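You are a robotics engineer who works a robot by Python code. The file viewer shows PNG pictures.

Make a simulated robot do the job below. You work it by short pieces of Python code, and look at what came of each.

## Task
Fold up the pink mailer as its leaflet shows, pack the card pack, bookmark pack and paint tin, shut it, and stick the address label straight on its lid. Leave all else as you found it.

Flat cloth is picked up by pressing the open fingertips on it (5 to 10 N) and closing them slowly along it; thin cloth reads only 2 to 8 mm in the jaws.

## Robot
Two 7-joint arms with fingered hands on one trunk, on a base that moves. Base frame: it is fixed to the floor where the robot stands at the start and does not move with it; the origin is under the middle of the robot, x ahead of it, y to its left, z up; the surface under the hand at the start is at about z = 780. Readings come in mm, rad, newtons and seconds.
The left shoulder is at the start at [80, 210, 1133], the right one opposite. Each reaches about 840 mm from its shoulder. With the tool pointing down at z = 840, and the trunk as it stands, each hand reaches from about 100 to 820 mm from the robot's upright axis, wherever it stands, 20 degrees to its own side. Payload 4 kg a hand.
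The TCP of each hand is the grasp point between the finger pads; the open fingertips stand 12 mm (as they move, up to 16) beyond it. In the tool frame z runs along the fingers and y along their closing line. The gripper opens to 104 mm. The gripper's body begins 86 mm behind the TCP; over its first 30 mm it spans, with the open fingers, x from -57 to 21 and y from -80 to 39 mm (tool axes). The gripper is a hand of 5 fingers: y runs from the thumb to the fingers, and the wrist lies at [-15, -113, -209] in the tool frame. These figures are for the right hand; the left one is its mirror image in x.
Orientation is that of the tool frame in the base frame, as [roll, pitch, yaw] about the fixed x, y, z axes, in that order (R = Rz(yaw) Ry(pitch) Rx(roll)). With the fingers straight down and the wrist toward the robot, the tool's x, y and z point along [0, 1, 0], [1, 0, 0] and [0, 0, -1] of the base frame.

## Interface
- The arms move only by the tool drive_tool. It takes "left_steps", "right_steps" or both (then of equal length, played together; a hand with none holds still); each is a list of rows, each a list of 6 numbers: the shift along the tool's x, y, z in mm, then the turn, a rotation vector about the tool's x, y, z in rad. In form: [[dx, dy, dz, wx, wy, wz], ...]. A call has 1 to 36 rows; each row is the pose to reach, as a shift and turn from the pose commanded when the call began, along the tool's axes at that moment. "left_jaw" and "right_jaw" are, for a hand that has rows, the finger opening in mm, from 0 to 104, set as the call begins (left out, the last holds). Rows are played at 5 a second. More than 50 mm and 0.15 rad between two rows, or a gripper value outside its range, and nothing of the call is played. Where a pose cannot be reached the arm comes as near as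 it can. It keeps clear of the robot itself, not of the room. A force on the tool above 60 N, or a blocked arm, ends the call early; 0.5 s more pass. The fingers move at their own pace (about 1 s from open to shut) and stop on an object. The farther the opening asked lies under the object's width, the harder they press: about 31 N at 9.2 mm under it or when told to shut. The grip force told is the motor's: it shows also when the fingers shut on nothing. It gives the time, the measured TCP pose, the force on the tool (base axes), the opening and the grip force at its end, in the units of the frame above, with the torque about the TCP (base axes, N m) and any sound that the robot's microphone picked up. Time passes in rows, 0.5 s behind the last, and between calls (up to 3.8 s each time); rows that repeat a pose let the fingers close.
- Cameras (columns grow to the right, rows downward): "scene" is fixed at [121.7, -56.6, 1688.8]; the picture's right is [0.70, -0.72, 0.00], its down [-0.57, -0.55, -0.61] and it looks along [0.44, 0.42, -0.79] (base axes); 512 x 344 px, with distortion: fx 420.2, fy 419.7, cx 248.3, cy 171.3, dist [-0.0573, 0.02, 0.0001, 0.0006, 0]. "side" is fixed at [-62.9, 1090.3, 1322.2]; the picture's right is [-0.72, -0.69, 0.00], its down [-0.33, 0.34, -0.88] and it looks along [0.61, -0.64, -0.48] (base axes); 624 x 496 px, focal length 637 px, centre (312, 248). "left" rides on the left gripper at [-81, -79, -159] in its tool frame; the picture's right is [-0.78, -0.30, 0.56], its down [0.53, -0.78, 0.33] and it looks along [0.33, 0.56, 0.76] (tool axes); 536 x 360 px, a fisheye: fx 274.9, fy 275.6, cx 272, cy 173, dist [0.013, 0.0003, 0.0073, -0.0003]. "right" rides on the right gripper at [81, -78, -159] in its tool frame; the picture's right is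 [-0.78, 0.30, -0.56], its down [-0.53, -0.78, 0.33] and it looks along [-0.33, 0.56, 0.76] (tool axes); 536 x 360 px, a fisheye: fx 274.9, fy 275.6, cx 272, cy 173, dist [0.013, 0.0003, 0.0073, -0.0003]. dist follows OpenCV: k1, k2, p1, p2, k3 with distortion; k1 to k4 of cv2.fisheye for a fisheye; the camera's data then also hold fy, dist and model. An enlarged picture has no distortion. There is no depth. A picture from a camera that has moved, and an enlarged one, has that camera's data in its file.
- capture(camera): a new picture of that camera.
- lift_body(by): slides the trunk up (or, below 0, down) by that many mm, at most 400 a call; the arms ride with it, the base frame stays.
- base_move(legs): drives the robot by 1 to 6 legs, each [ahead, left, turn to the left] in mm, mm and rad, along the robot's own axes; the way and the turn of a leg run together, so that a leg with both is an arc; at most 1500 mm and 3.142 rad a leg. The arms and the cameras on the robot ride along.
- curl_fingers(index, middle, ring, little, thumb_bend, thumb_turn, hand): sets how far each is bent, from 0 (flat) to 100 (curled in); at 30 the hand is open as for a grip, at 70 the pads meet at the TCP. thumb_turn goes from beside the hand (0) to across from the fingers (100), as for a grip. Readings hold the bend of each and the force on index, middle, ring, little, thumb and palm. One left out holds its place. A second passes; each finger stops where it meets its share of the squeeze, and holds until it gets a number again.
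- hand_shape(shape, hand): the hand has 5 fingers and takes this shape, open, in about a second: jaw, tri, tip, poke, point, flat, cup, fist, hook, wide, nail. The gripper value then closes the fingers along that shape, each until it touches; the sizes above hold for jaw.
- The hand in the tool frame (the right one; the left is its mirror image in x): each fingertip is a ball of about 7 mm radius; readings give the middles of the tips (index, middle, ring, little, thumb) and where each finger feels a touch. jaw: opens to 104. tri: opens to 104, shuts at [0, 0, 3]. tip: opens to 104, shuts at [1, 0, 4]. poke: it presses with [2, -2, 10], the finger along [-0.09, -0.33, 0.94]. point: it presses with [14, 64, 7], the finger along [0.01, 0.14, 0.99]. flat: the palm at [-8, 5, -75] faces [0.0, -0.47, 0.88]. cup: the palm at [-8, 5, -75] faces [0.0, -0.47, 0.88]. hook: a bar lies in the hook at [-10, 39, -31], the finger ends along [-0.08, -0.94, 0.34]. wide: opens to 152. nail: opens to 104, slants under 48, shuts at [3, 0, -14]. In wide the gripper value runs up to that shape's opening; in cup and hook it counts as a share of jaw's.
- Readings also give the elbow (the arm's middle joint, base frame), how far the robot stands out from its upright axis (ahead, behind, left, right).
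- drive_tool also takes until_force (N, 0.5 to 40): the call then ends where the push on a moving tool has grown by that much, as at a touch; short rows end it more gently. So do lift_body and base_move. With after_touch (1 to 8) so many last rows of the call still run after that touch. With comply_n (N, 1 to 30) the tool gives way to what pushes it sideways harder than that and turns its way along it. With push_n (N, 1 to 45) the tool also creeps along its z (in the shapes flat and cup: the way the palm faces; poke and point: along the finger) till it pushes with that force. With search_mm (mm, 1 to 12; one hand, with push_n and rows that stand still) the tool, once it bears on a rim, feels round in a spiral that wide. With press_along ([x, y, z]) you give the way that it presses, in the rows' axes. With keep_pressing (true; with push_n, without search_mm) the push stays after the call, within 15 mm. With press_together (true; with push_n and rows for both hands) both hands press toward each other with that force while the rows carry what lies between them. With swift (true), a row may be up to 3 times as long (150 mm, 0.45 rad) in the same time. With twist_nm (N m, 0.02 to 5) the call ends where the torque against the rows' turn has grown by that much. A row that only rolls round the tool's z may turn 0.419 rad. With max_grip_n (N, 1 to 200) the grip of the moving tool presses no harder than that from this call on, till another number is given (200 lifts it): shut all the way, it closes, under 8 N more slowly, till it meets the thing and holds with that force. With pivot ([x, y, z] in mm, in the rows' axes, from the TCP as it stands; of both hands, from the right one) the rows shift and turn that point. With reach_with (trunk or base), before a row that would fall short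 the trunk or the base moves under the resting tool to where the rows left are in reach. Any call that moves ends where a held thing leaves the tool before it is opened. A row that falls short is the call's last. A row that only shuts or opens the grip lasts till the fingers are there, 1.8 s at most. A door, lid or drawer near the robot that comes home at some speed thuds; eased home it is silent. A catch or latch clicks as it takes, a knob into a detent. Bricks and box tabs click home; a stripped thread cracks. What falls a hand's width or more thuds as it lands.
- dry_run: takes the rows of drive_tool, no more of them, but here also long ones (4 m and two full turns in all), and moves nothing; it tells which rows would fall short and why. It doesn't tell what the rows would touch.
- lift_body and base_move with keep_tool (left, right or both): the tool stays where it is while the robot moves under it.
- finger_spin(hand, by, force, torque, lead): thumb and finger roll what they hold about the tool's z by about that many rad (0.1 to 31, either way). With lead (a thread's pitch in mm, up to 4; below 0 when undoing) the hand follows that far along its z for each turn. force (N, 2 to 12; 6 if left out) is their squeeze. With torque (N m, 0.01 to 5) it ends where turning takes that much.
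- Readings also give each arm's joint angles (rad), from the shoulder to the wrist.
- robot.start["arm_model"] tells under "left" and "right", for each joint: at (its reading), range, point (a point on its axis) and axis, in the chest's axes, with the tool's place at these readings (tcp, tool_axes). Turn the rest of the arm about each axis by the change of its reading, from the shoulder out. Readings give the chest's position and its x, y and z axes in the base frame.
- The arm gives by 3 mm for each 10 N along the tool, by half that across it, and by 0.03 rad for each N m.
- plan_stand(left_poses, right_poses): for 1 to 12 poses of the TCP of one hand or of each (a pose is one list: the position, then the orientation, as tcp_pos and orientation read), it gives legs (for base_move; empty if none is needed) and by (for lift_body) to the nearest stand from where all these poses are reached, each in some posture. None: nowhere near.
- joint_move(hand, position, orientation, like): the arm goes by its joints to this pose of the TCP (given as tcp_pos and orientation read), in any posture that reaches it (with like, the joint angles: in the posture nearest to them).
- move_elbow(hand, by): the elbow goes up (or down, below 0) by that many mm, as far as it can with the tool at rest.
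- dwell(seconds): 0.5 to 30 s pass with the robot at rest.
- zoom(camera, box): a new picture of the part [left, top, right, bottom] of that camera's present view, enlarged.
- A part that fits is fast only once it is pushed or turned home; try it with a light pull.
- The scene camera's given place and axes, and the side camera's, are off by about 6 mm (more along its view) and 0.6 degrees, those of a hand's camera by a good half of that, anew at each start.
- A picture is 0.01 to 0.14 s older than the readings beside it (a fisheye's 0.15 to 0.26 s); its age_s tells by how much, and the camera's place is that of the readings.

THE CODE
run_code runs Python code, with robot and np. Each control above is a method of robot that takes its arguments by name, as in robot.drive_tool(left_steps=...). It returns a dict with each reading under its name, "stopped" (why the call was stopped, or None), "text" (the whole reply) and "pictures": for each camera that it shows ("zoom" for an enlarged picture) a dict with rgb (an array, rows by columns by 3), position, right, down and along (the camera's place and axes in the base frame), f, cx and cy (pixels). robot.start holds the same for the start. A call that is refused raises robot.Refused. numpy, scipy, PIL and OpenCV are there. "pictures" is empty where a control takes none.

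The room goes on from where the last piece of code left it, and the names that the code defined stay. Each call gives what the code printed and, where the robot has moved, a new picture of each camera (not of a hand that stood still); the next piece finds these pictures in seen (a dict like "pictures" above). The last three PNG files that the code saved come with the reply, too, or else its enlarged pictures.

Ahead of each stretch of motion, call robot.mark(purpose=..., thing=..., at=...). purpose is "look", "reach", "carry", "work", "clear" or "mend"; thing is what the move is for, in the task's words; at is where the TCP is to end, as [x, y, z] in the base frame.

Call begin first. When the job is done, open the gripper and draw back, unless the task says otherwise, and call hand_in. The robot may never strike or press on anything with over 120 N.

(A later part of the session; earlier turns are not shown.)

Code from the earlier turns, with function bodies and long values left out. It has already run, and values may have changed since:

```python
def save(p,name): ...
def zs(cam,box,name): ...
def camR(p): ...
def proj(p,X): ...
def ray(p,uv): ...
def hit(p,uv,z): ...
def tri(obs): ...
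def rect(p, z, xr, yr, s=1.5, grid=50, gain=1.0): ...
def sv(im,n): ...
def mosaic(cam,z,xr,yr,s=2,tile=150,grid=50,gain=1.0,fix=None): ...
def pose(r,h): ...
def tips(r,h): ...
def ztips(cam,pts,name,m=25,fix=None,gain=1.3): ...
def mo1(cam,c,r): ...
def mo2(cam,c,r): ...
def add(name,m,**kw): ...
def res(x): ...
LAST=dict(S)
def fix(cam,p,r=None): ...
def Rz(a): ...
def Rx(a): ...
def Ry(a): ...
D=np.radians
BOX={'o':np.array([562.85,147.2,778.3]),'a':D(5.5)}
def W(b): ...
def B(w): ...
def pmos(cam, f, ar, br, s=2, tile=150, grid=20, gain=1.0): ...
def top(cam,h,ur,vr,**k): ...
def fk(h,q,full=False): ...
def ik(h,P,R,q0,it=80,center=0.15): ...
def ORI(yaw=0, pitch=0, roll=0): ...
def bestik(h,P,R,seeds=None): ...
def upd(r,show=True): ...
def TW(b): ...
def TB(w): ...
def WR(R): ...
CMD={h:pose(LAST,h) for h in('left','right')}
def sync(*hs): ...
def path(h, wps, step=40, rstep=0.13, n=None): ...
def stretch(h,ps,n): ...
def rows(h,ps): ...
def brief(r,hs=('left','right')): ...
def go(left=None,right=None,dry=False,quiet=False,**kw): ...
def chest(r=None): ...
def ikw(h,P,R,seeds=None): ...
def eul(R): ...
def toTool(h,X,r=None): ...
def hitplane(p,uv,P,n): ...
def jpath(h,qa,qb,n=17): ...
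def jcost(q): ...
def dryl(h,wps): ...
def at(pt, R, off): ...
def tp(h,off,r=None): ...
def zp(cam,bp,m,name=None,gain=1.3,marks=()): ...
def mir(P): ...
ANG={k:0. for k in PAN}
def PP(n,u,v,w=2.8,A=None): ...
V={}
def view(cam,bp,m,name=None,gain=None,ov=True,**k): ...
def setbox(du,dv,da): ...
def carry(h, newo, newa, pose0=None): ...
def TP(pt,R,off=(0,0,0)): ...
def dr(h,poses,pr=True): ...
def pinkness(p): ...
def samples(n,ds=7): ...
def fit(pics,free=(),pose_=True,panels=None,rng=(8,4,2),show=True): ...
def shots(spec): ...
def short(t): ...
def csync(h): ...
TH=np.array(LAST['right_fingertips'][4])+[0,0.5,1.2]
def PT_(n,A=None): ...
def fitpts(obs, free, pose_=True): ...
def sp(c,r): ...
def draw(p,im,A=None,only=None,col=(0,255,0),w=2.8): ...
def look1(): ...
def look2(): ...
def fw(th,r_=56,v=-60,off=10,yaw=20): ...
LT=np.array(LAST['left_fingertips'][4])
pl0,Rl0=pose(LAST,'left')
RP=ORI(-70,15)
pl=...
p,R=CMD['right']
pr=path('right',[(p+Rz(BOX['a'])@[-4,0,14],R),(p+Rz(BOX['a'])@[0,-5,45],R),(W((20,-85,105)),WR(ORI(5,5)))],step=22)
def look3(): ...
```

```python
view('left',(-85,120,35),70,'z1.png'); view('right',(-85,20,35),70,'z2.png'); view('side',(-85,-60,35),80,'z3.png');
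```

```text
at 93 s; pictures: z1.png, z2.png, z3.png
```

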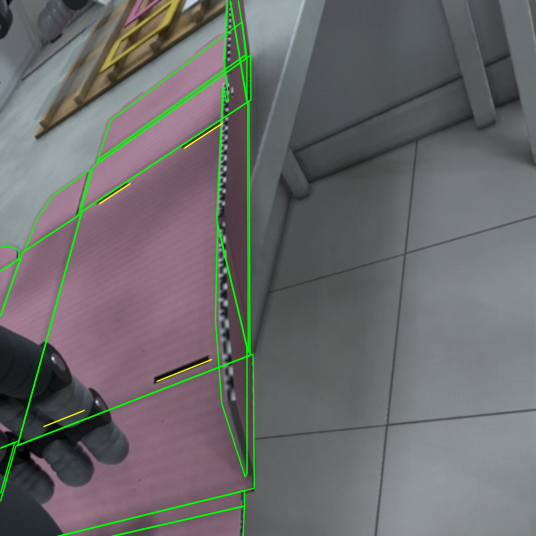

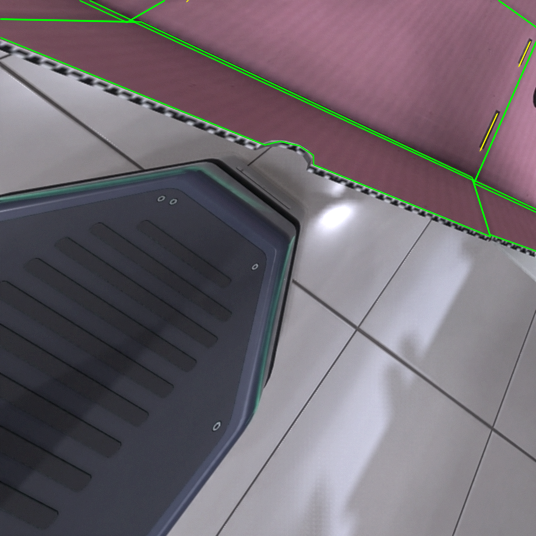

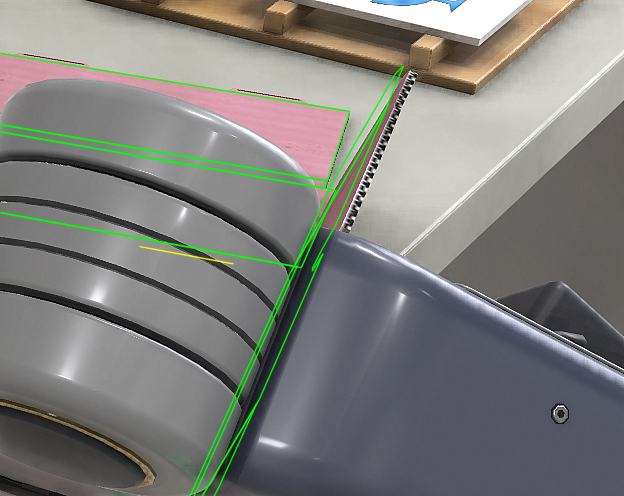

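```python
robot.mark(purpose='reach',thing='far edge of the lid of the pink mailer',at=W((325,-60,60)).round().tolist())
r=upd(robot.base_move(legs=[[77,-90,0.217]],keep_tool='left')); sync('left','right')
print(B(LAST['chest position']),np.degrees(np.arctan2(LAST['chest axes'][0][1],LAST['chest axes'][0][0])-BOX['a']))
r=upd(robot.hand_shape(shape='hook',hand='right')); brief(r); print(r['right_fingertips'],r['right_bend'],r['right_finger_gap'])
fit(look3(),free=['F'],rng=(6,4,2))
T=tips(LAST,'right')
pS,_=ztips('side',T,'z1.png',m=25,fix=fix); pR,_=ztips('right',T[:4],'z2.png',m=60,fix=fix)
```

```text
[-398.95294154    1.28318354  355.3       ] 0.07506608398169583
left tcp [-45.4 214.2  40.7] cmd err [-0.9  0.6  0.3] rot err 0.003 F [0.3 0.  0.5] gap 49.8 ff [0.0, 0.1, 0.1, 0.0, 0.0, 0.1]
   tips [[-39.8, 182.9, 44.5], [-24.2, 187.6, 45.2], [-8.8, 193.7, 48.5], [5.0, 200.5, 60.9], [-56.6, 243.4, 29.2]]
right tcp [113.9 -71.5 104.5] cmd err [-2.1  1.8  0.1] rot err 0.002 F [-0.1 -1.2  0.1] gap 39.8 ff [0.0, 0.0, 0.0, 0.0, 0.1, 0.0]
   tips [[142.0, -54.2, 123.8], [152.7, -69.2, 117.6], [153.8, -89.2, 120.3], [151.5, -110.2, 134.3], [142.0, -10.8, 151.1]]
[[8.0, 33.5, -16.6], [-9.5, 38.6, -10.0], [-28.9, 33.9, -13.1], [-48.2, 26.5, -27.8], [49.4, 48.8, -42.7]] [59.0, 52.0, 54.0, 61.0, 78.0, 15.0] 39.8
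box in TAB [-106.6   -9.8] 12.42 deg {'F': np.float64(68.2)} inliers 389 of 470
side [[324.0, 319.0], [300.4, 317.6], [321.7, 282.7], [359.9, 207.1], [275.0, 266.9]]
right [[169.3, 210.0], [206.4, 236.4], [259.0, 281.1], [340.5, 324.5]]
at 98 s; pictures: scene, right, side, z1.png, z2.png
```

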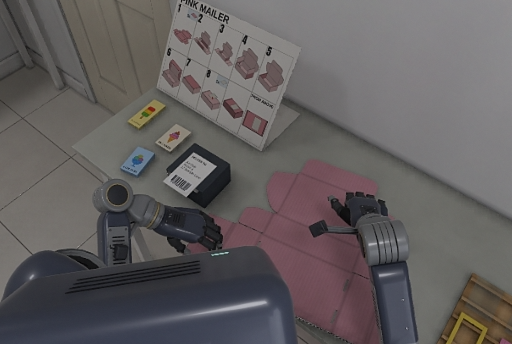

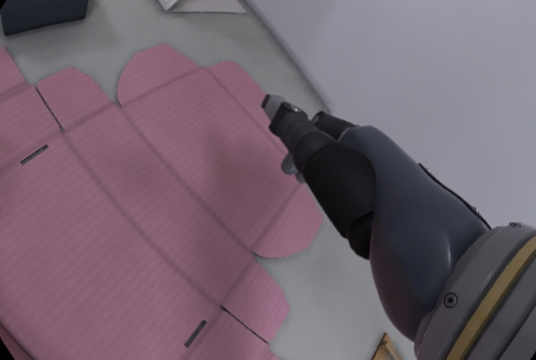

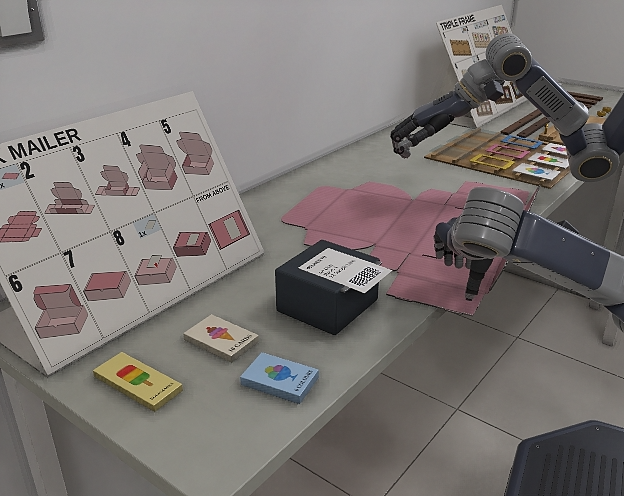

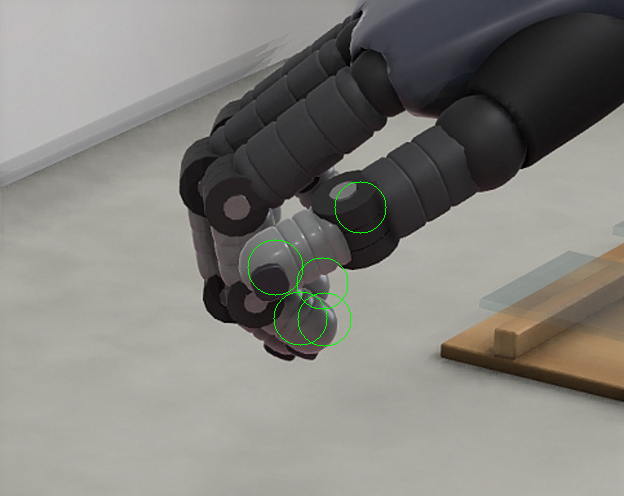

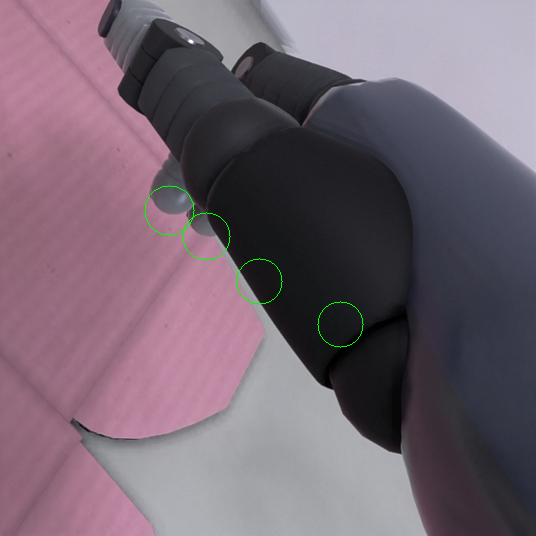

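```python
HI=np.array([8,33.5,-16.6])
pl=path('left',[at((-56,243,15),RP,LT)],step=5)+[at((-56,243,h),RP,LT) for h in (13,11,9,7.5,6,5)]
pr=path('right',[at((372,-54,105),ORI(0,0),HI)],step=30)
go(left=pl,right=pr,dry=True)
robot.mark(purpose='work',thing='overhanging corner of the pink mailer (rock the lid up)',at=pl[-1][0].round().tolist())
r=go(left=pl,right=pr)
view('side',(200,0,30),170,'z1.png'); view('scene',(200,0,20),200,'z2.png');view('right',(280,20,30),120,'z3.png');
```

```text
9 rows: every row is in reach
left fingertips at the last pose, as now bent (base frame): [[364.0, 287.0, 799.0], [377.0, 298.0, 799.0], [390.0, 308.0, 803.0], [401.0, 319.0, 815.0], [330.0, 341.0, 783.0]]
right fingertips at the last pose, as now bent (base frame): [[827.0, 191.0, 885.0], [836.0, 175.0, 878.0], [839.0, 156.0, 881.0], [837.0, 135.0, 896.0], [829.0, 235.0, 911.0]]
left tcp [-45.5 213.2  17.5] cmd err [-0.6  0.4  0.8] rot err 0.004 F [-0.9 -0.1  3.3] gap 50.2 ff [0.1, 0.1, 0.0, 0.0, 3.4, 0.1]
   tips [[-40.2, 181.9, 21.4], [-24.5, 186.5, 22.2], [-9.1, 192.5, 25.6], [4.6, 199.4, 38.1], [-56.4, 241.5, 6.3]]
right tcp [338.1 -60.4  88.9] cmd err [-0.4  1.6  0.5] rot err 0.002 F [-0.7  0.   0.4] gap 40.0 ff [0.1, 0.1, 0.0, 0.1, 0.0, 0.1]
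   tips [[370.5, -51.9, 106.1], [374.9, -70.8, 98.8], [369.1, -89.0, 104.3], [358.6, -107.3, 119.3], [386.9, -10.1, 131.9]]
  > left joints allow a turn about the tool's z of: [2.793, -2.967]
  > right joints allow a turn about the tool's z of: [0.524, -0.873]
at 100 s; pictures: scene, right, left, side, z1.png, z2.png, z3.png
```

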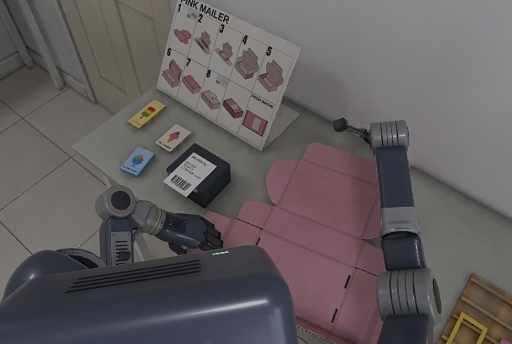

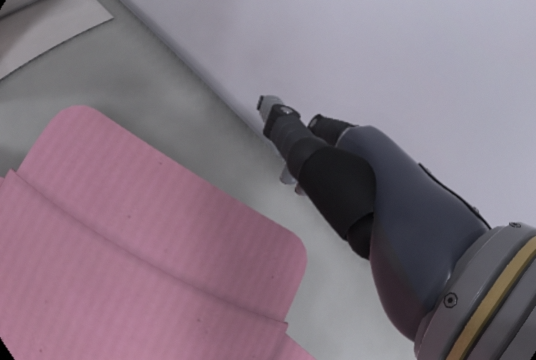

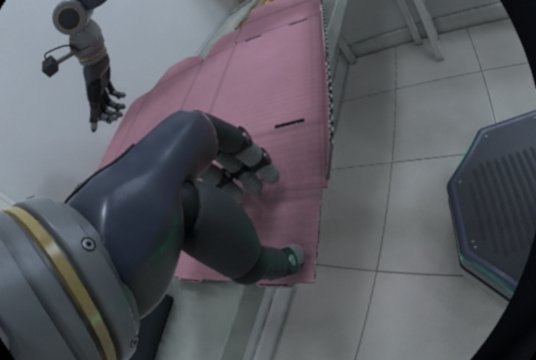

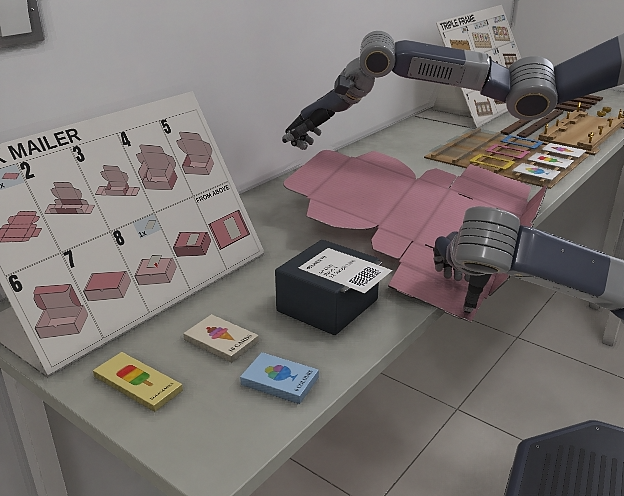

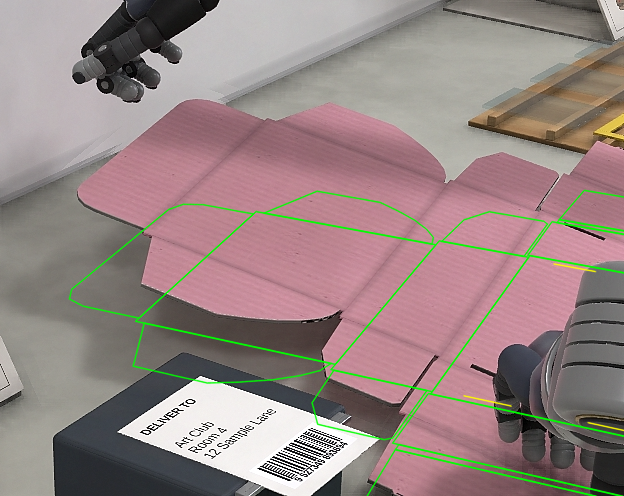

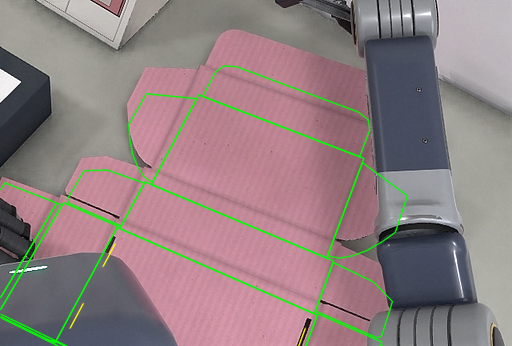

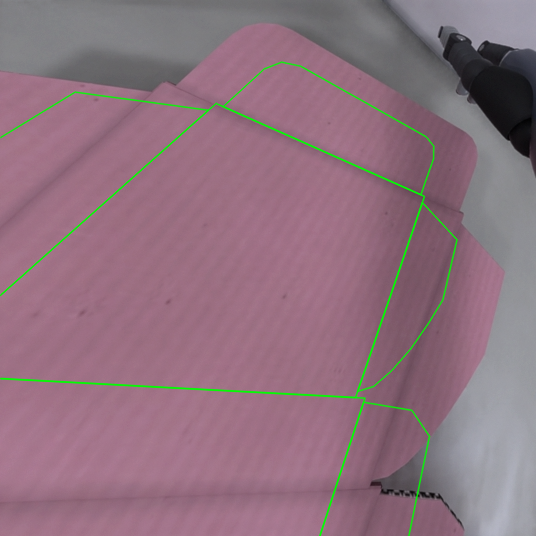

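```python
sd,sc,rr=V['side'],V['scene'],V['right']
ANG.update(by=-10,bx=-2.2,bz=12.5)
obs=[(sd,(141,284),'dL',261,165),(sd,(330,102),'dR',261,-165),(sd,(263,118),'lid',288.7,-105.7),(sd,(150,236),'lid',288.7,105.7),(sd,(584,231),'base',39.4,-110.2),
 (sc,(143,67),'dL',261,165),(sc,(127,110),'dL',208,165),(sc,(205,63),'lid',288.7,105.7),(rr,(504,271),'dR',261,-165),(rr,(463,212),'lid',288.7,-105.7),(rr,(166,82),'lid',288.7,105.7)]
b0=(BOX['o'].copy(),BOX['a'])
fitpts(obs,['bx','by','bz','K'])
fit(shots([('scene',(220,0,40),150),('side',(220,0,40),150),('right',(260,0,50),130),('side',(0,0,20),130)]),free=['bx','by','bz','K','lid'],rng=(4,2))
print([PP('tuck',352,v,0).round(1) for v in(-80,-54,0,80)])
view('side',(200,0,30),170,'z1.png');view('right',(280,20,30),120,'z3.png');
```

```text
box in TAB [-106.8  -12. ] 12.27 deg {'bx': -2.9, 'by': -17.5, 'bz': 11.5, 'K': -7.0} res [1.3 0.7 4.4 4.1 0.1 3.6 6.8 5.2 1.7 0.8 0.5]
box in TAB [-108.1   -9.4] 12.15 deg {'bx': np.float64(-2.5), 'by': np.float64(-14.4), 'bz': np.float64(13.3), 'K': np.float64(-3.2), 'lid': np.float64(-0.8)} inliers 327 of 367
[array([344.8, -76.9,  86.4]), array([344.8, -50.9,  85.2]), array([344.8,   3. ,  82.9]), array([344.8,  83. ,  79.4])]
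at 100 s; pictures: z1.png, z3.png
```

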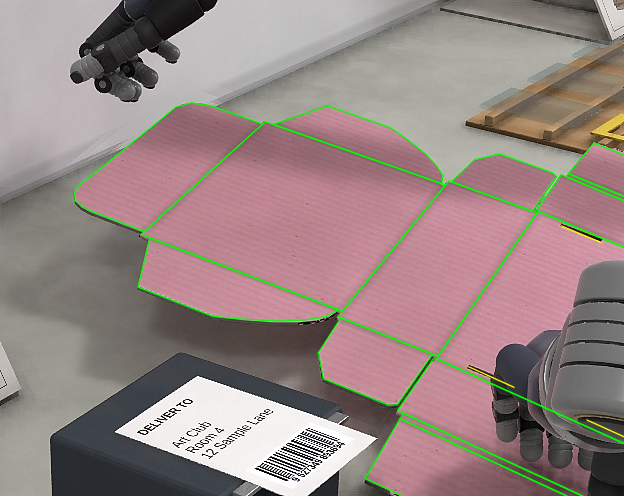

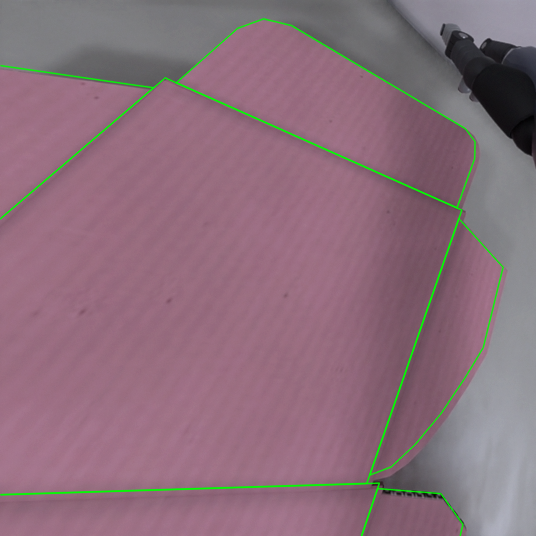

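```python
HI=np.array(LAST['right_fingertips'][0]); print(LAST['right_fingertips'])
pr=path('right',[at((364,-52,88),ORI(0,0),HI),at((360,-52,72),ORI(0,0),HI),at((332,-52,72),ORI(0,0),HI)],step=12)
robot.mark(purpose='reach',thing='far edge of the lid of the pink mailer',at=pr[-1][0].round().tolist())
r=go(right=pr)
view('side',(335,-50,80),45,'z1.png',ov=False)
```

```text
[[8.5, 32.4, -17.2], [-10.4, 36.8, -9.9], [-28.6, 31.0, -15.3], [-46.9, 20.6, -30.3], [50.3, 48.8, -43.1]]
right tcp [298.8 -60.4  54.9] cmd err [-0.8  0.1  0.1] rot err 0.005 F [0.7 0.3 0.5] gap 40.0 ff [0.1, 0.0, 0.0, 0.0, 0.0, 0.1]
   tips [[331.2, -52.1, 72.1], [335.5, -71.0, 64.9], [329.6, -89.2, 70.3], [319.1, -107.4, 85.3], [347.8, -10.3, 98.0]]
  > right joints allow a turn about the tool's z of: [0.873, -1.222]
at 103 s; pictures: scene, right, side, z1.png
```

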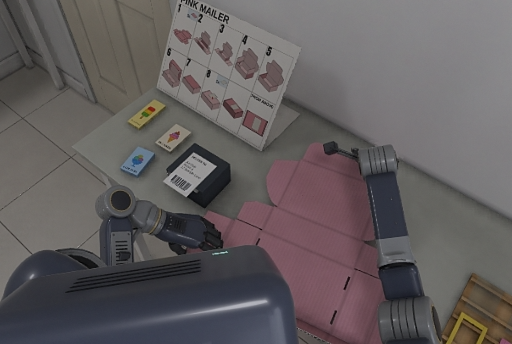

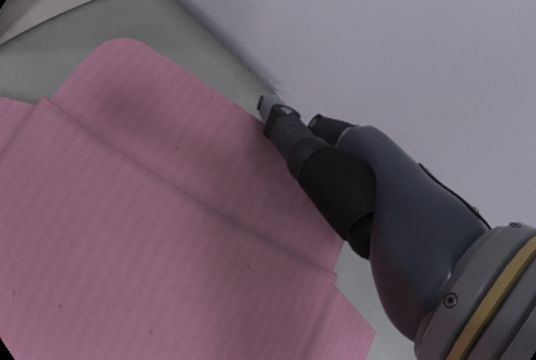

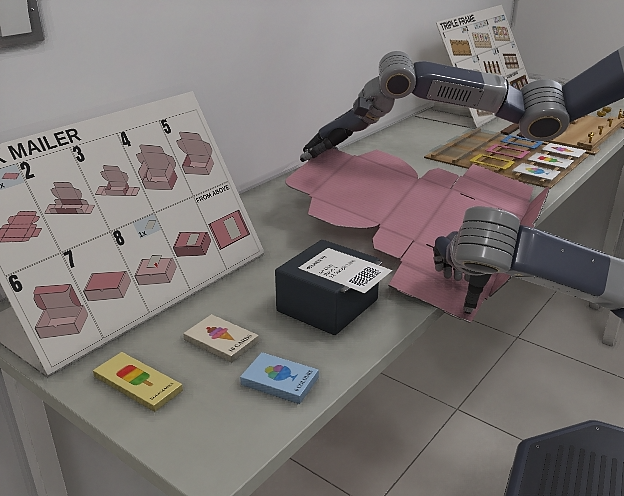

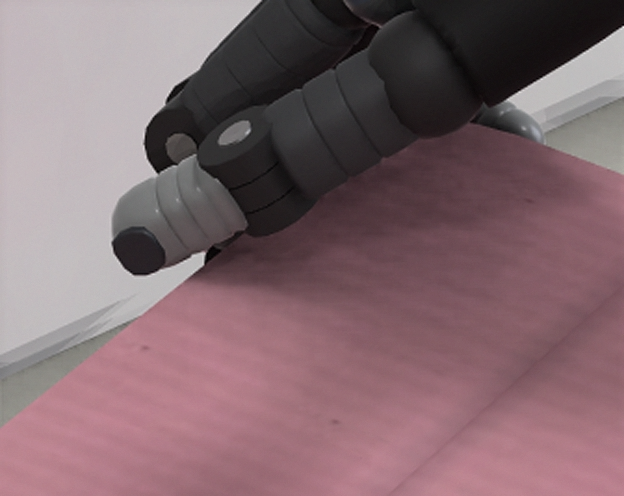

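```python
RL=WR(ORI(-40,-0.5))
pl=path('left',[at((-56,243,18),RP,LT)],step=5)
keep=CMD['left']; CMD['left']=pl[-1]
pl+=path('left',[at((-48,235,50),RP,LT),(W((-18,90,62)),WR(ORI(-48,3))),(W((-18,60,42)),RL)],step=30); CMD['left']=keep
go(left=pl,dry=True)
robot.mark(purpose='reach',thing='base panel of the pink mailer (hold down)',at=W((-18,60,16)).round().tolist())
r=go(left=pl)
ANG.update(by=-9,bx=-1.5,bz=10,K=4,lid=2)
fit(shots([('scene',(220,0,40),150),('side',(220,0,40),150),('right',(260,0,50),130),('side',(0,-40,20),130),('left',(0,-60,10),130)]),free=['bx','by','bz','K','lid'],rng=(8,4,2))
print(PP('tuck',352,-52,0).round(1),B(tips(LAST,'right'))[0].round(1))
view('side',(150,0,30),200,'z1.png')
```

```text
11 rows: every row is in reach
left fingertips at the last pose, as now bent (base frame): [[448.0, 162.0, 816.0], [454.0, 178.0, 816.0], [461.0, 192.0, 819.0], [468.0, 206.0, 832.0], [390.0, 192.0, 817.0]]
left tcp [-18.4  59.4  42.3] cmd err [-0.4 -0.6  0.3] rot err 0.008 F [-0.1  0.3  0. ] gap 50.4 ff [0.0, 0.0, 0.0, 0.1, 0.1, 0.0]
   tips [[1.9, 35.1, 37.8], [13.3, 46.8, 38.3], [24.2, 59.1, 41.8], [35.2, 69.8, 54.3], [-42.9, 80.5, 39.8]]
  > left joints allow a turn about the tool's z of: [3.665, -1.222]
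box in TAB [-111.3   -9.9] 11.68 deg {'bx': np.float64(-2.0), 'by': np.float64(-8.7), 'bz': np.float64(13.2), 'K': np.float64(4.9), 'lid': np.float64(-3.2)} inliers 322 of 437
[345.8 -49.7  80.4] [335.1 -49.8  71.8]
at 106 s; pictures: scene, left, side, z1.png
```

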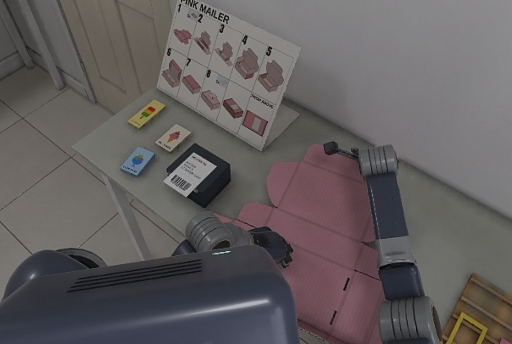

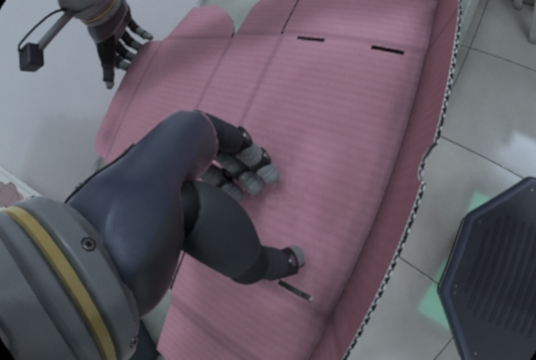

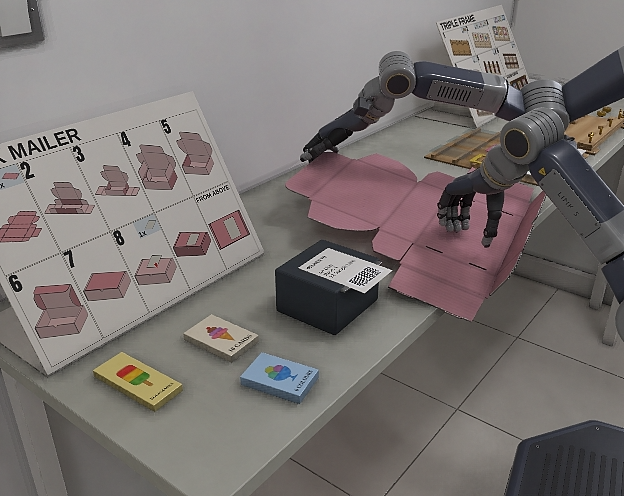

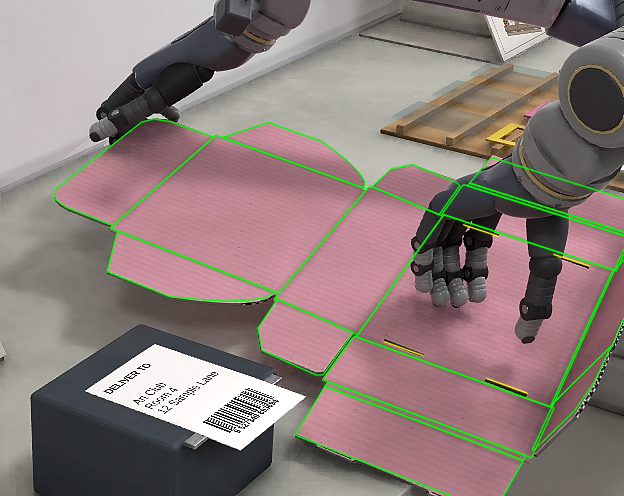

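```python
pl=path('left',[(W((-13,60,17)),WR(ORI(-40,-0.5)))],step=5)
pr=path('right',[at((326,-50,72),ORI(0,0),HI)],step=2)
robot.mark(purpose='work',thing='base panel of the pink mailer (hold down)',at=pl[-1][0].round().tolist())
r=go(left=pl,right=pr)
r=go(left=[CMD['left']]*4,push_n=18)
ANG.update(by=0,bx=0,bz=0,K=12,lid=5,tuck=1)
fit(shots([('scene',(220,0,40),150),('side',(220,0,40),150),('right',(260,0,50),130),('side',(0,-40,20),130),('left',(0,-60,10),130)]),free=['K','lid'],rng=(8,4,2))
print(PP('tuck',352,-52,0).round(1),B(tips(LAST,'right'))[0].round(1))
def bk(a,r_=261,v=-50):
    t=D(a); return at((74.5+r_*np.cos(t)+9*np.sin(t),v,1.4+r_*np.sin(t)-9*np.cos(t)),ORI(0,0),HI)
pr=[bk(a) for a in list(np.arange(21,100,7))+[103,107]]
go(right=pr,dry=True);
```

```text
left tcp [-13.7  59.5  18.4] cmd err [-0.7 -0.5  1.4] rot err 0.008 F [-0.6  0.2  4. ] gap 50.4 ff [2.4, 1.1, 0.0, 0.0, 0.0, 0.0]
   tips [[6.6, 35.1, 14.0], [18.0, 46.8, 14.5], [28.9, 59.2, 17.9], [40.0, 69.8, 30.4], [-38.1, 80.6, 15.8]]
right tcp [293.  -57.3  56.1] cmd err [-0.6  1.2  1.3] rot err 0.004 F [ 0.5  0.3 -0.6] gap 40.0 ff [0.9, 0.0, 0.0, 0.0, 0.0, 0.0]
   tips [[325.7, -49.7, 72.5], [329.8, -67.6, 66.1], [324.1, -85.8, 71.5], [313.7, -104.1, 86.5], [341.6, -6.8, 99.2]]
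  > left joints allow a turn about the tool's z of: [3.665, -1.396]
  > right joints allow a turn about the tool's z of: [1.047, -1.222]
left tcp [-12.7  60.6  16.5] cmd err [ 0.3  0.6 -0.5] rot err 0.010 F [-0.  -0.7 20.8] gap 50.4 ff [3.6, 4.7, 0.1, 0.0, 11.5, 0.0]
   tips [[7.6, 36.3, 12.2], [19.0, 48.0, 12.7], [29.9, 60.3, 16.1], [40.9, 71.0, 28.6], [-37.1, 81.8, 13.8]]
  > left joints allow a turn about the tool's z of: [3.665, -1.396]
box in TAB [-113.7  -11.1] 11.98 deg {'K': np.float64(11.7), 'lid': np.float64(6.7)} inliers 268 of 494
[340.  -52.   81.1] [327.7 -50.9  72.7]
14 rows: every row is in reach
right fingertips at the last pose, as now bent (base frame): [[471.0, 80.0, 1031.0], [480.0, 64.0, 1025.0], [480.0, 44.0, 1030.0], [476.0, 24.0, 1045.0], [473.0, 125.0, 1057.0]]
at 109 s; pictures: scene, right, left, side, 788_zoom.png, 790_zoom.png, 792_zoom.png
```

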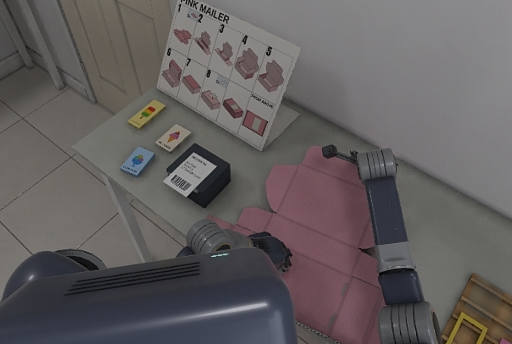

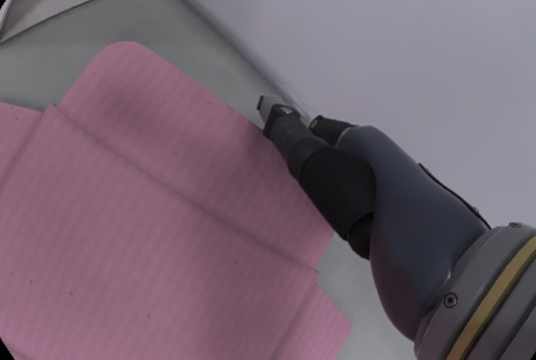

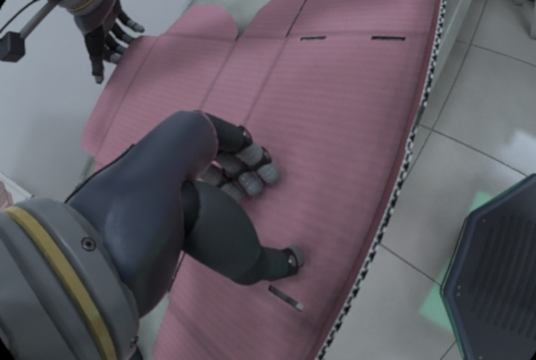

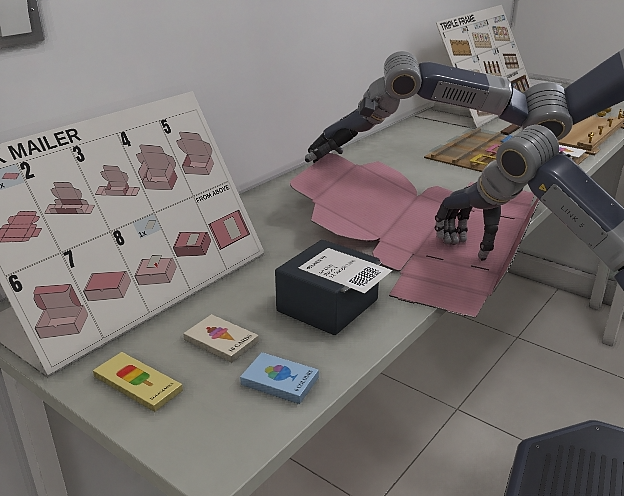

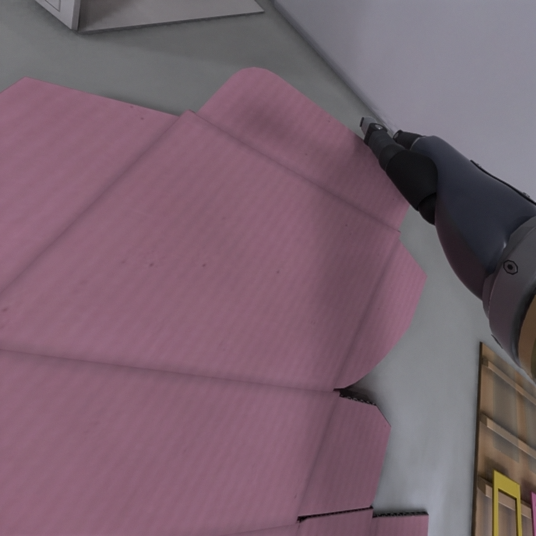

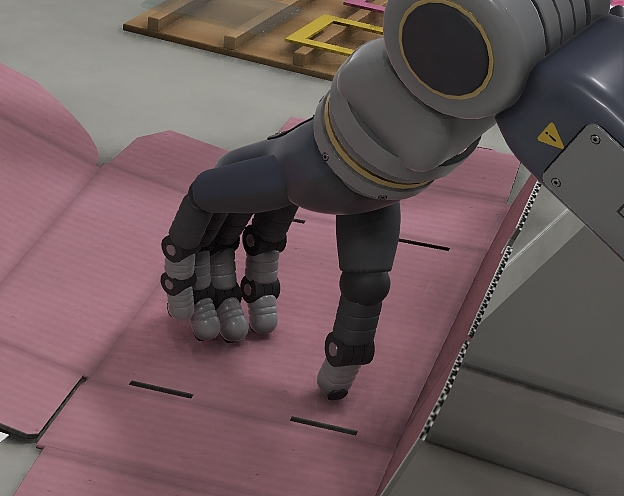

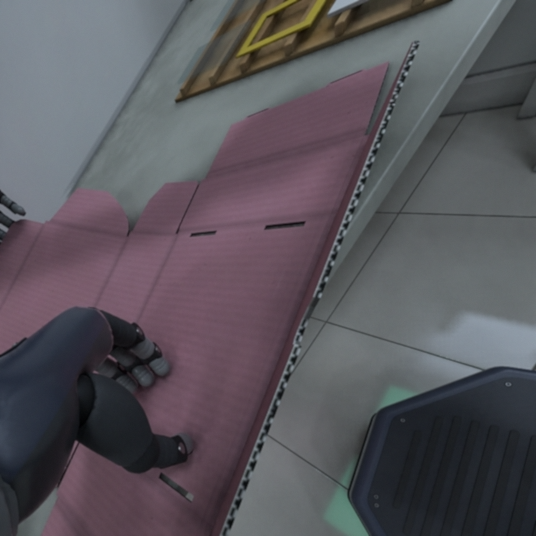

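```python
robot.mark(purpose='work',thing='back wall of the pink mailer (fold up)',at=pr[-1][0].round().tolist())
r=go(right=pr[:7]); brief(r,['left'])
ANG.update(K=53,lid=12,tuck=2)
def look4(): return shots([('side',(130,0,130),170),('side',(0,60,20),130),('left',(40,-80,40),150),('scene',(120,60,120),170),('right',(100,40,80),150)])
fit(look4(),free=['K','lid','tuck'],rng=(10,6,4,2))
print(PP('tuck',352,-52,0).round(1),B(tips(LAST,'right'))[0].round(1))
view('side',(100,0,100),200,'z1.png')
```

```text
right tcp [166.  -57.1 213.7] cmd err [-2.6  1.4  1. ] rot err 0.003 F [ 0.3  0.1 -1.1] gap 39.7 ff [0.3, 0.0, 0.9, 0.1, 0.1, 0.0]
   tips [[198.5, -49.9, 231.5], [202.8, -67.6, 223.7], [197.1, -84.5, 229.8], [186.4, -104.1, 244.1], [214.8, -6.9, 256.9]]
  > right joints allow a turn about the tool's z of: [0.349, -2.269]
left tcp [-9.7 61.  16.7] cmd err [-0.  -0.4  0.2] rot err 0.006 F [-2.1 -0.3 19. ] gap 50.4 ff [4.0, 4.0, 0.0, 0.1, 11.6, 0.0]
   tips [[10.3, 36.4, 12.5], [21.6, 47.9, 13.0], [32.9, 60.2, 16.5], [44.0, 70.8, 29.0], [-33.9, 82.4, 13.9]]
  > right joints allow a turn about the tool's z of: [0.349, -2.269]
box in TAB [-115.7  -10.2] 11.72 deg {'K': np.float64(53.2), 'lid': np.float64(12.2), 'tuck': np.float64(2.7)} inliers 357 of 556
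[201.2 -52.  246.9] [200.4 -50.3 231.5]
at 111 s; pictures: scene, right, side, z1.png
```

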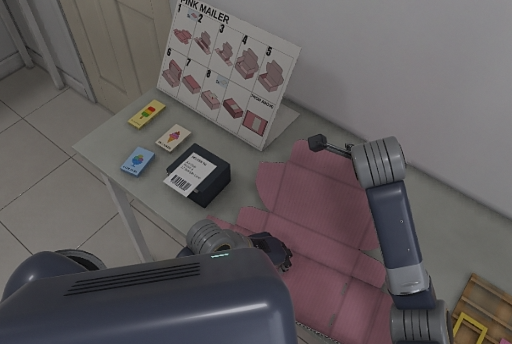

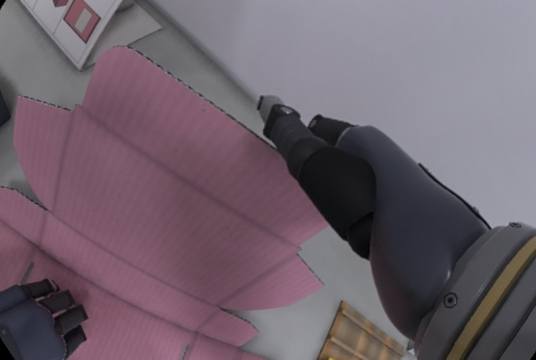

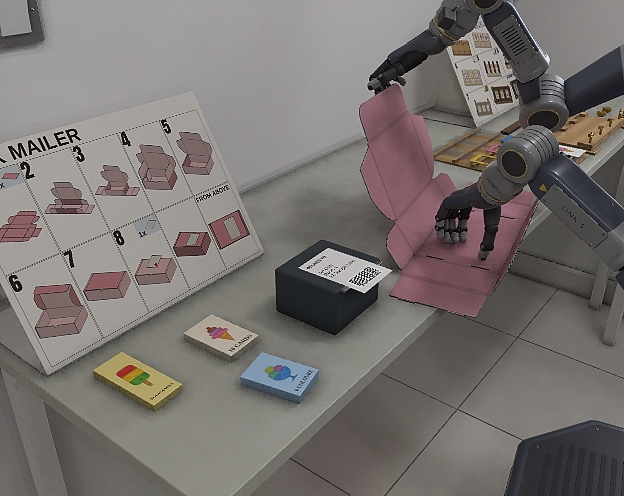

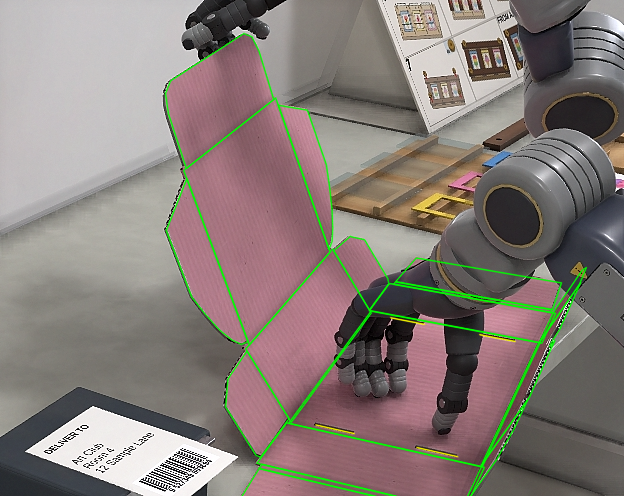

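```python
r=go(right=[bk(a) for a in (70,77,84,91,97,102)]); brief(r,['left'])
ANG.update(K=93,lid=11,tuck=2)
def look4(): return shots([('side',(60,0,150),170),('side',(0,60,20),130),('left',(40,-80,40),150),('scene',(60,20,120),170),('right',(60,40,80),150)])
fit(look4(),free=['K','lid','tuck'],rng=(8,4,2))
view('side',(50,60,70),110,'z1.png',ov=False)
```

```text
right tcp [ -4.4 -57.3 242.4] cmd err [-1.   1.2  1. ] rot err 0.004 F [ 1.2 -0.5  1.3] gap 39.6 ff [0.0, 0.0, 0.7, 0.0, 0.1, 0.0]
   tips [[28.0, -49.9, 260.2], [32.4, -67.6, 252.4], [25.8, -85.5, 258.7], [16.3, -104.1, 272.8], [44.2, -6.8, 285.6]]
  > right joints allow a turn about the tool's z of: [0.698, -3.491]
left tcp [-8.1 59.9 16.7] cmd err [ 0.2 -0.2  0.2] rot err 0.007 F [-0.4 -0.6 19.8] gap 49.5 ff [2.5, 7.0, 0.0, 0.0, 10.2, 0.0]
   tips [[12.1, 35.4, 12.5], [23.7, 48.8, 13.2], [34.6, 59.3, 16.5], [45.6, 69.9, 29.0], [-32.4, 81.1, 13.9]]
  > right joints allow a turn about the tool's z of: [0.698, -3.491]
box in TAB [-113.4  -11. ] 11.93 deg {'K': np.float64(95.5), 'lid': np.float64(9.2), 'tuck': np.float64(2.6)} inliers 333 of 600
at 113 s; pictures: scene, right, side, z1.png
```

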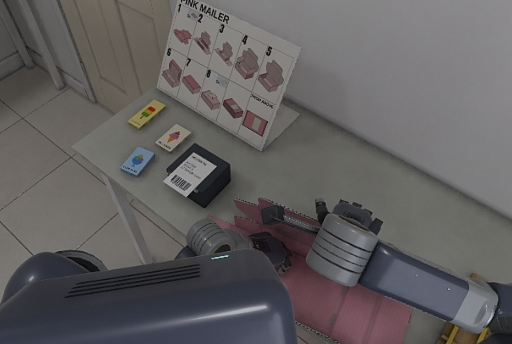

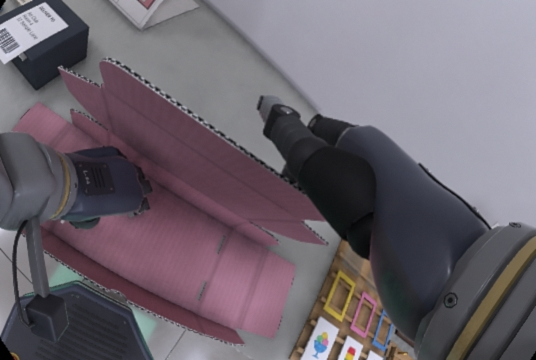

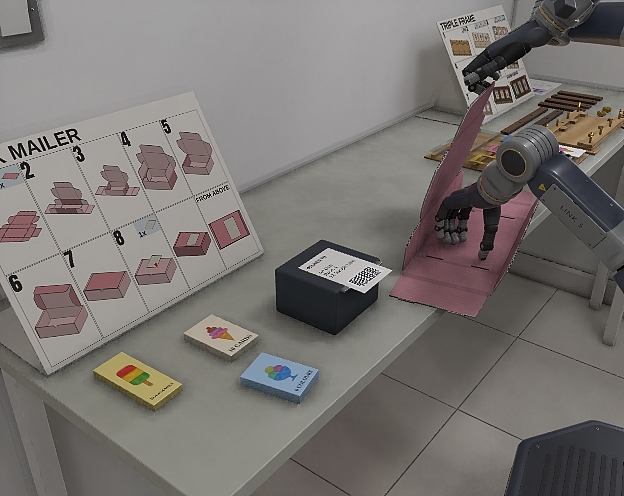

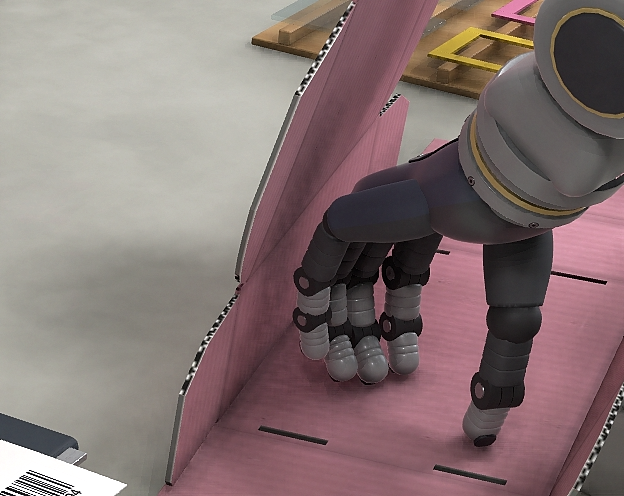

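```python
pt,Rt=pose(LAST,'left'); sd=V['side']
for nm,uv,xo in [('little PIP',(303,283),50),('little DIP',(303,320),50),('little MCP',(335,222),50),('idx PIP',(392,273),1),('th IP',(479,393),10)]:
    X=hitplane(sd,uv,pt+Rt[:,0]*xo,Rt[:,0]); print(nm,toTool('left',X).round(1),B(X).round(1))
view('right',(55,70,50),50,'z1.png',ov=False)
view('side',(50,60,70),110,'z2.png');
```

```text
little PIP [ 50.   36.1 -43.1] [49.6 75.7 60.3]
little DIP [ 50.   33.  -26.1] [47.4 77.7 43.3]
little MCP [ 50.   17.8 -80.7] [35.4 87.4 97.8]
idx PIP [  1.   37.4 -38.6] [18.8 37.6 55.4]
th IP [ 10.  -44.  -18.9] [-37.1  97.3  35.5]
at 113 s; pictures: z1.png, z2.png
```

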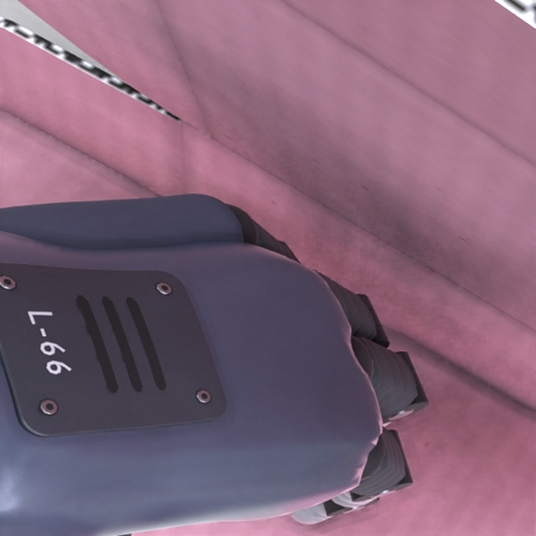

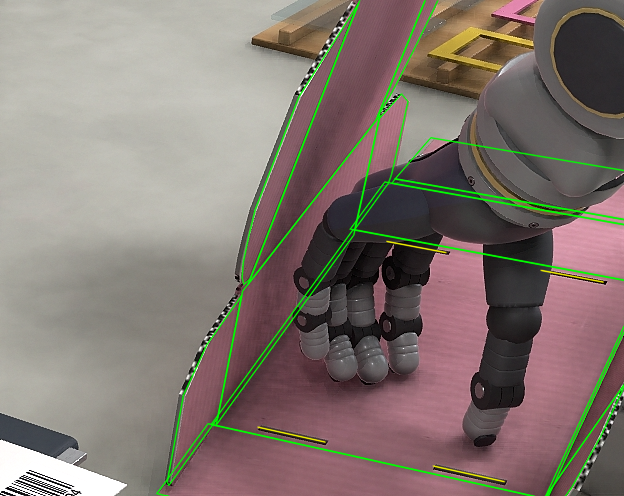

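```python
r=go(right=[bk(a) for a in (106,109,109,109)]); brief(r,['left'])
ANG.update(K=102,lid=10); fit(look4(),free=['K','lid','tuck'],rng=(6,4,2))
r=go(right=[bk(a,r_) for a,r_ in ((102,262),(94,263),(86,264),(78,265),(70,266),(63,267),(56,268))])
ANG.update(K=58,lid=0,tuck=0)
def look4(): return shots([('side',(130,0,130),170),('side',(0,60,20),130),('left',(40,-80,40),150),('scene',(120,60,120),170),('right',(100,40,80),150)])
fit(look4(),free=['K','lid','tuck','F'],rng=(10,6,4,2))
print(PP('tuck',352,-52,0).round(1),B(tips(LAST,'right'))[0].round(1))
view('side',(100,0,100),200,'z1.png')
```

```text
right tcp [-35.1 -57.9 234.2] cmd err [-0.7  0.6  0.3] rot err 0.003 F [ 0.6 -0.7 -0.4] gap 39.8 ff [0.0, 0.1, 0.6, 0.0, 0.1, 0.0]
   tips [[-2.6, -50.6, 252.0], [1.7, -68.3, 244.2], [-4.5, -86.0, 250.1], [-14.6, -104.8, 264.6], [13.6, -7.6, 277.4]]
  > right joints allow a turn about the tool's z of: [0.698, -3.665]
left tcp [-9.6 61.5 16.8] cmd err [0.6 0.1 0.3] rot err 0.008 F [-0.9  1.7 19. ] gap 49.8 ff [10.6, 0.0, 0.1, 0.0, 8.6, 0.0]
   tips [[10.6, 37.0, 12.7], [22.0, 49.5, 13.1], [33.0, 61.0, 16.7], [44.0, 71.6, 29.3], [-33.9, 82.7, 13.8]]
  > right joints allow a turn about the tool's z of: [0.698, -3.665]
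box in TAB [-112.4  -10.5] 11.88 deg {'K': np.float64(103.6), 'lid': np.float64(7.7), 'tuck': np.float64(2.1)} inliers 280 of 488
right tcp [200.3 -57.1 201.1] cmd err [ 0.9  1.4 -0.2] rot err 0.005 F [ 0.3 -0.2 -0.2] gap 39.8 ff [0.2, 0.1, 0.2, 0.0, 0.0, 0.1]
   tips [[232.8, -49.7, 218.8], [237.2, -67.4, 211.1], [231.2, -85.4, 217.4], [221.0, -103.9, 231.6], [249.0, -6.5, 244.0]]
  > right joints allow a turn about the tool's z of: [1.745, -2.094]
box in TAB [-113.5  -11. ] 12.07 deg {'K': np.float64(54.5), 'lid': np.float64(0.6), 'tuck': np.float64(3.4), 'F': np.float64(69.7)} inliers 363 of 571
[231.8 -52.  230. ] [233.8 -50.2 218.8]
at 116 s; pictures: scene, right, side, z1.png
```

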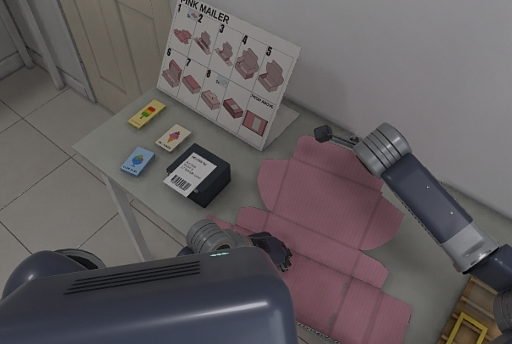

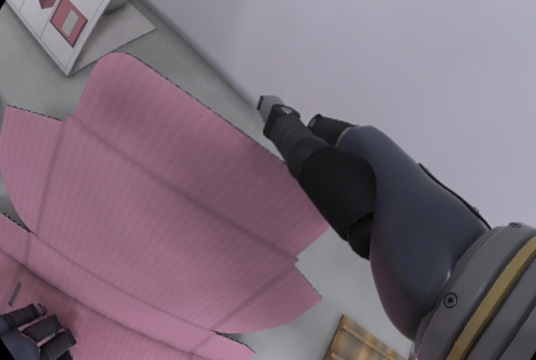

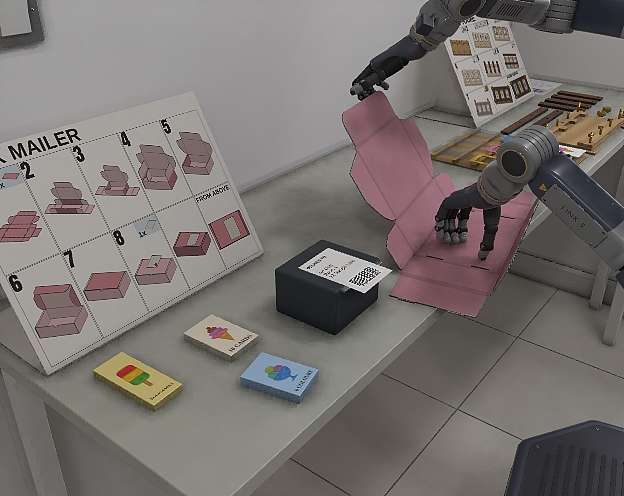

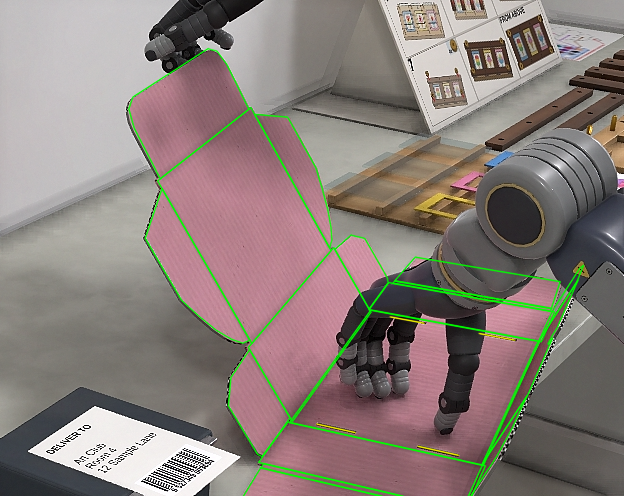

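```python
robot.mark(purpose='clear',thing='lid of the pink mailer',at=W((270,-110,200)).round().tolist())
r=go(right=[bk(a,r_) for a,r_ in ((50,268),(45,268),(41,269),(38,274),(37,290),(38,303))])
ANG.update(K=43,lid=0,tuck=0)
fit(look4(),free=['K','lid'],rng=(12,6,4,2))
print(PP('tuck',352,-52,0).round(1),B(tips(LAST,'right'))[0].round(1))
view('side',(100,0,100),200,'z1.png')
```

```text
right tcp [283.6 -57.2 164.4] cmd err [-2.8  1.3  0.7] rot err 0.005 F [ 0.2  0.2 -0.1] gap 39.8 ff [0.1, 0.0, 0.0, 0.0, 0.0, 0.0]
   tips [[316.1, -49.9, 182.2], [320.4, -67.7, 174.4], [314.3, -85.6, 180.8], [304.0, -104.1, 194.9], [332.5, -6.9, 207.5]]
  > right joints allow a turn about the tool's z of: [1.047, -1.396]
box in TAB [-114.5  -10.5] 11.79 deg {'K': np.float64(41.7), 'lid': np.float64(-0.5)} inliers 359 of 522
[283.8 -52.  183.6] [317.2 -49.  182.2]
at 118 s; pictures: scene, right, side, z1.png
```

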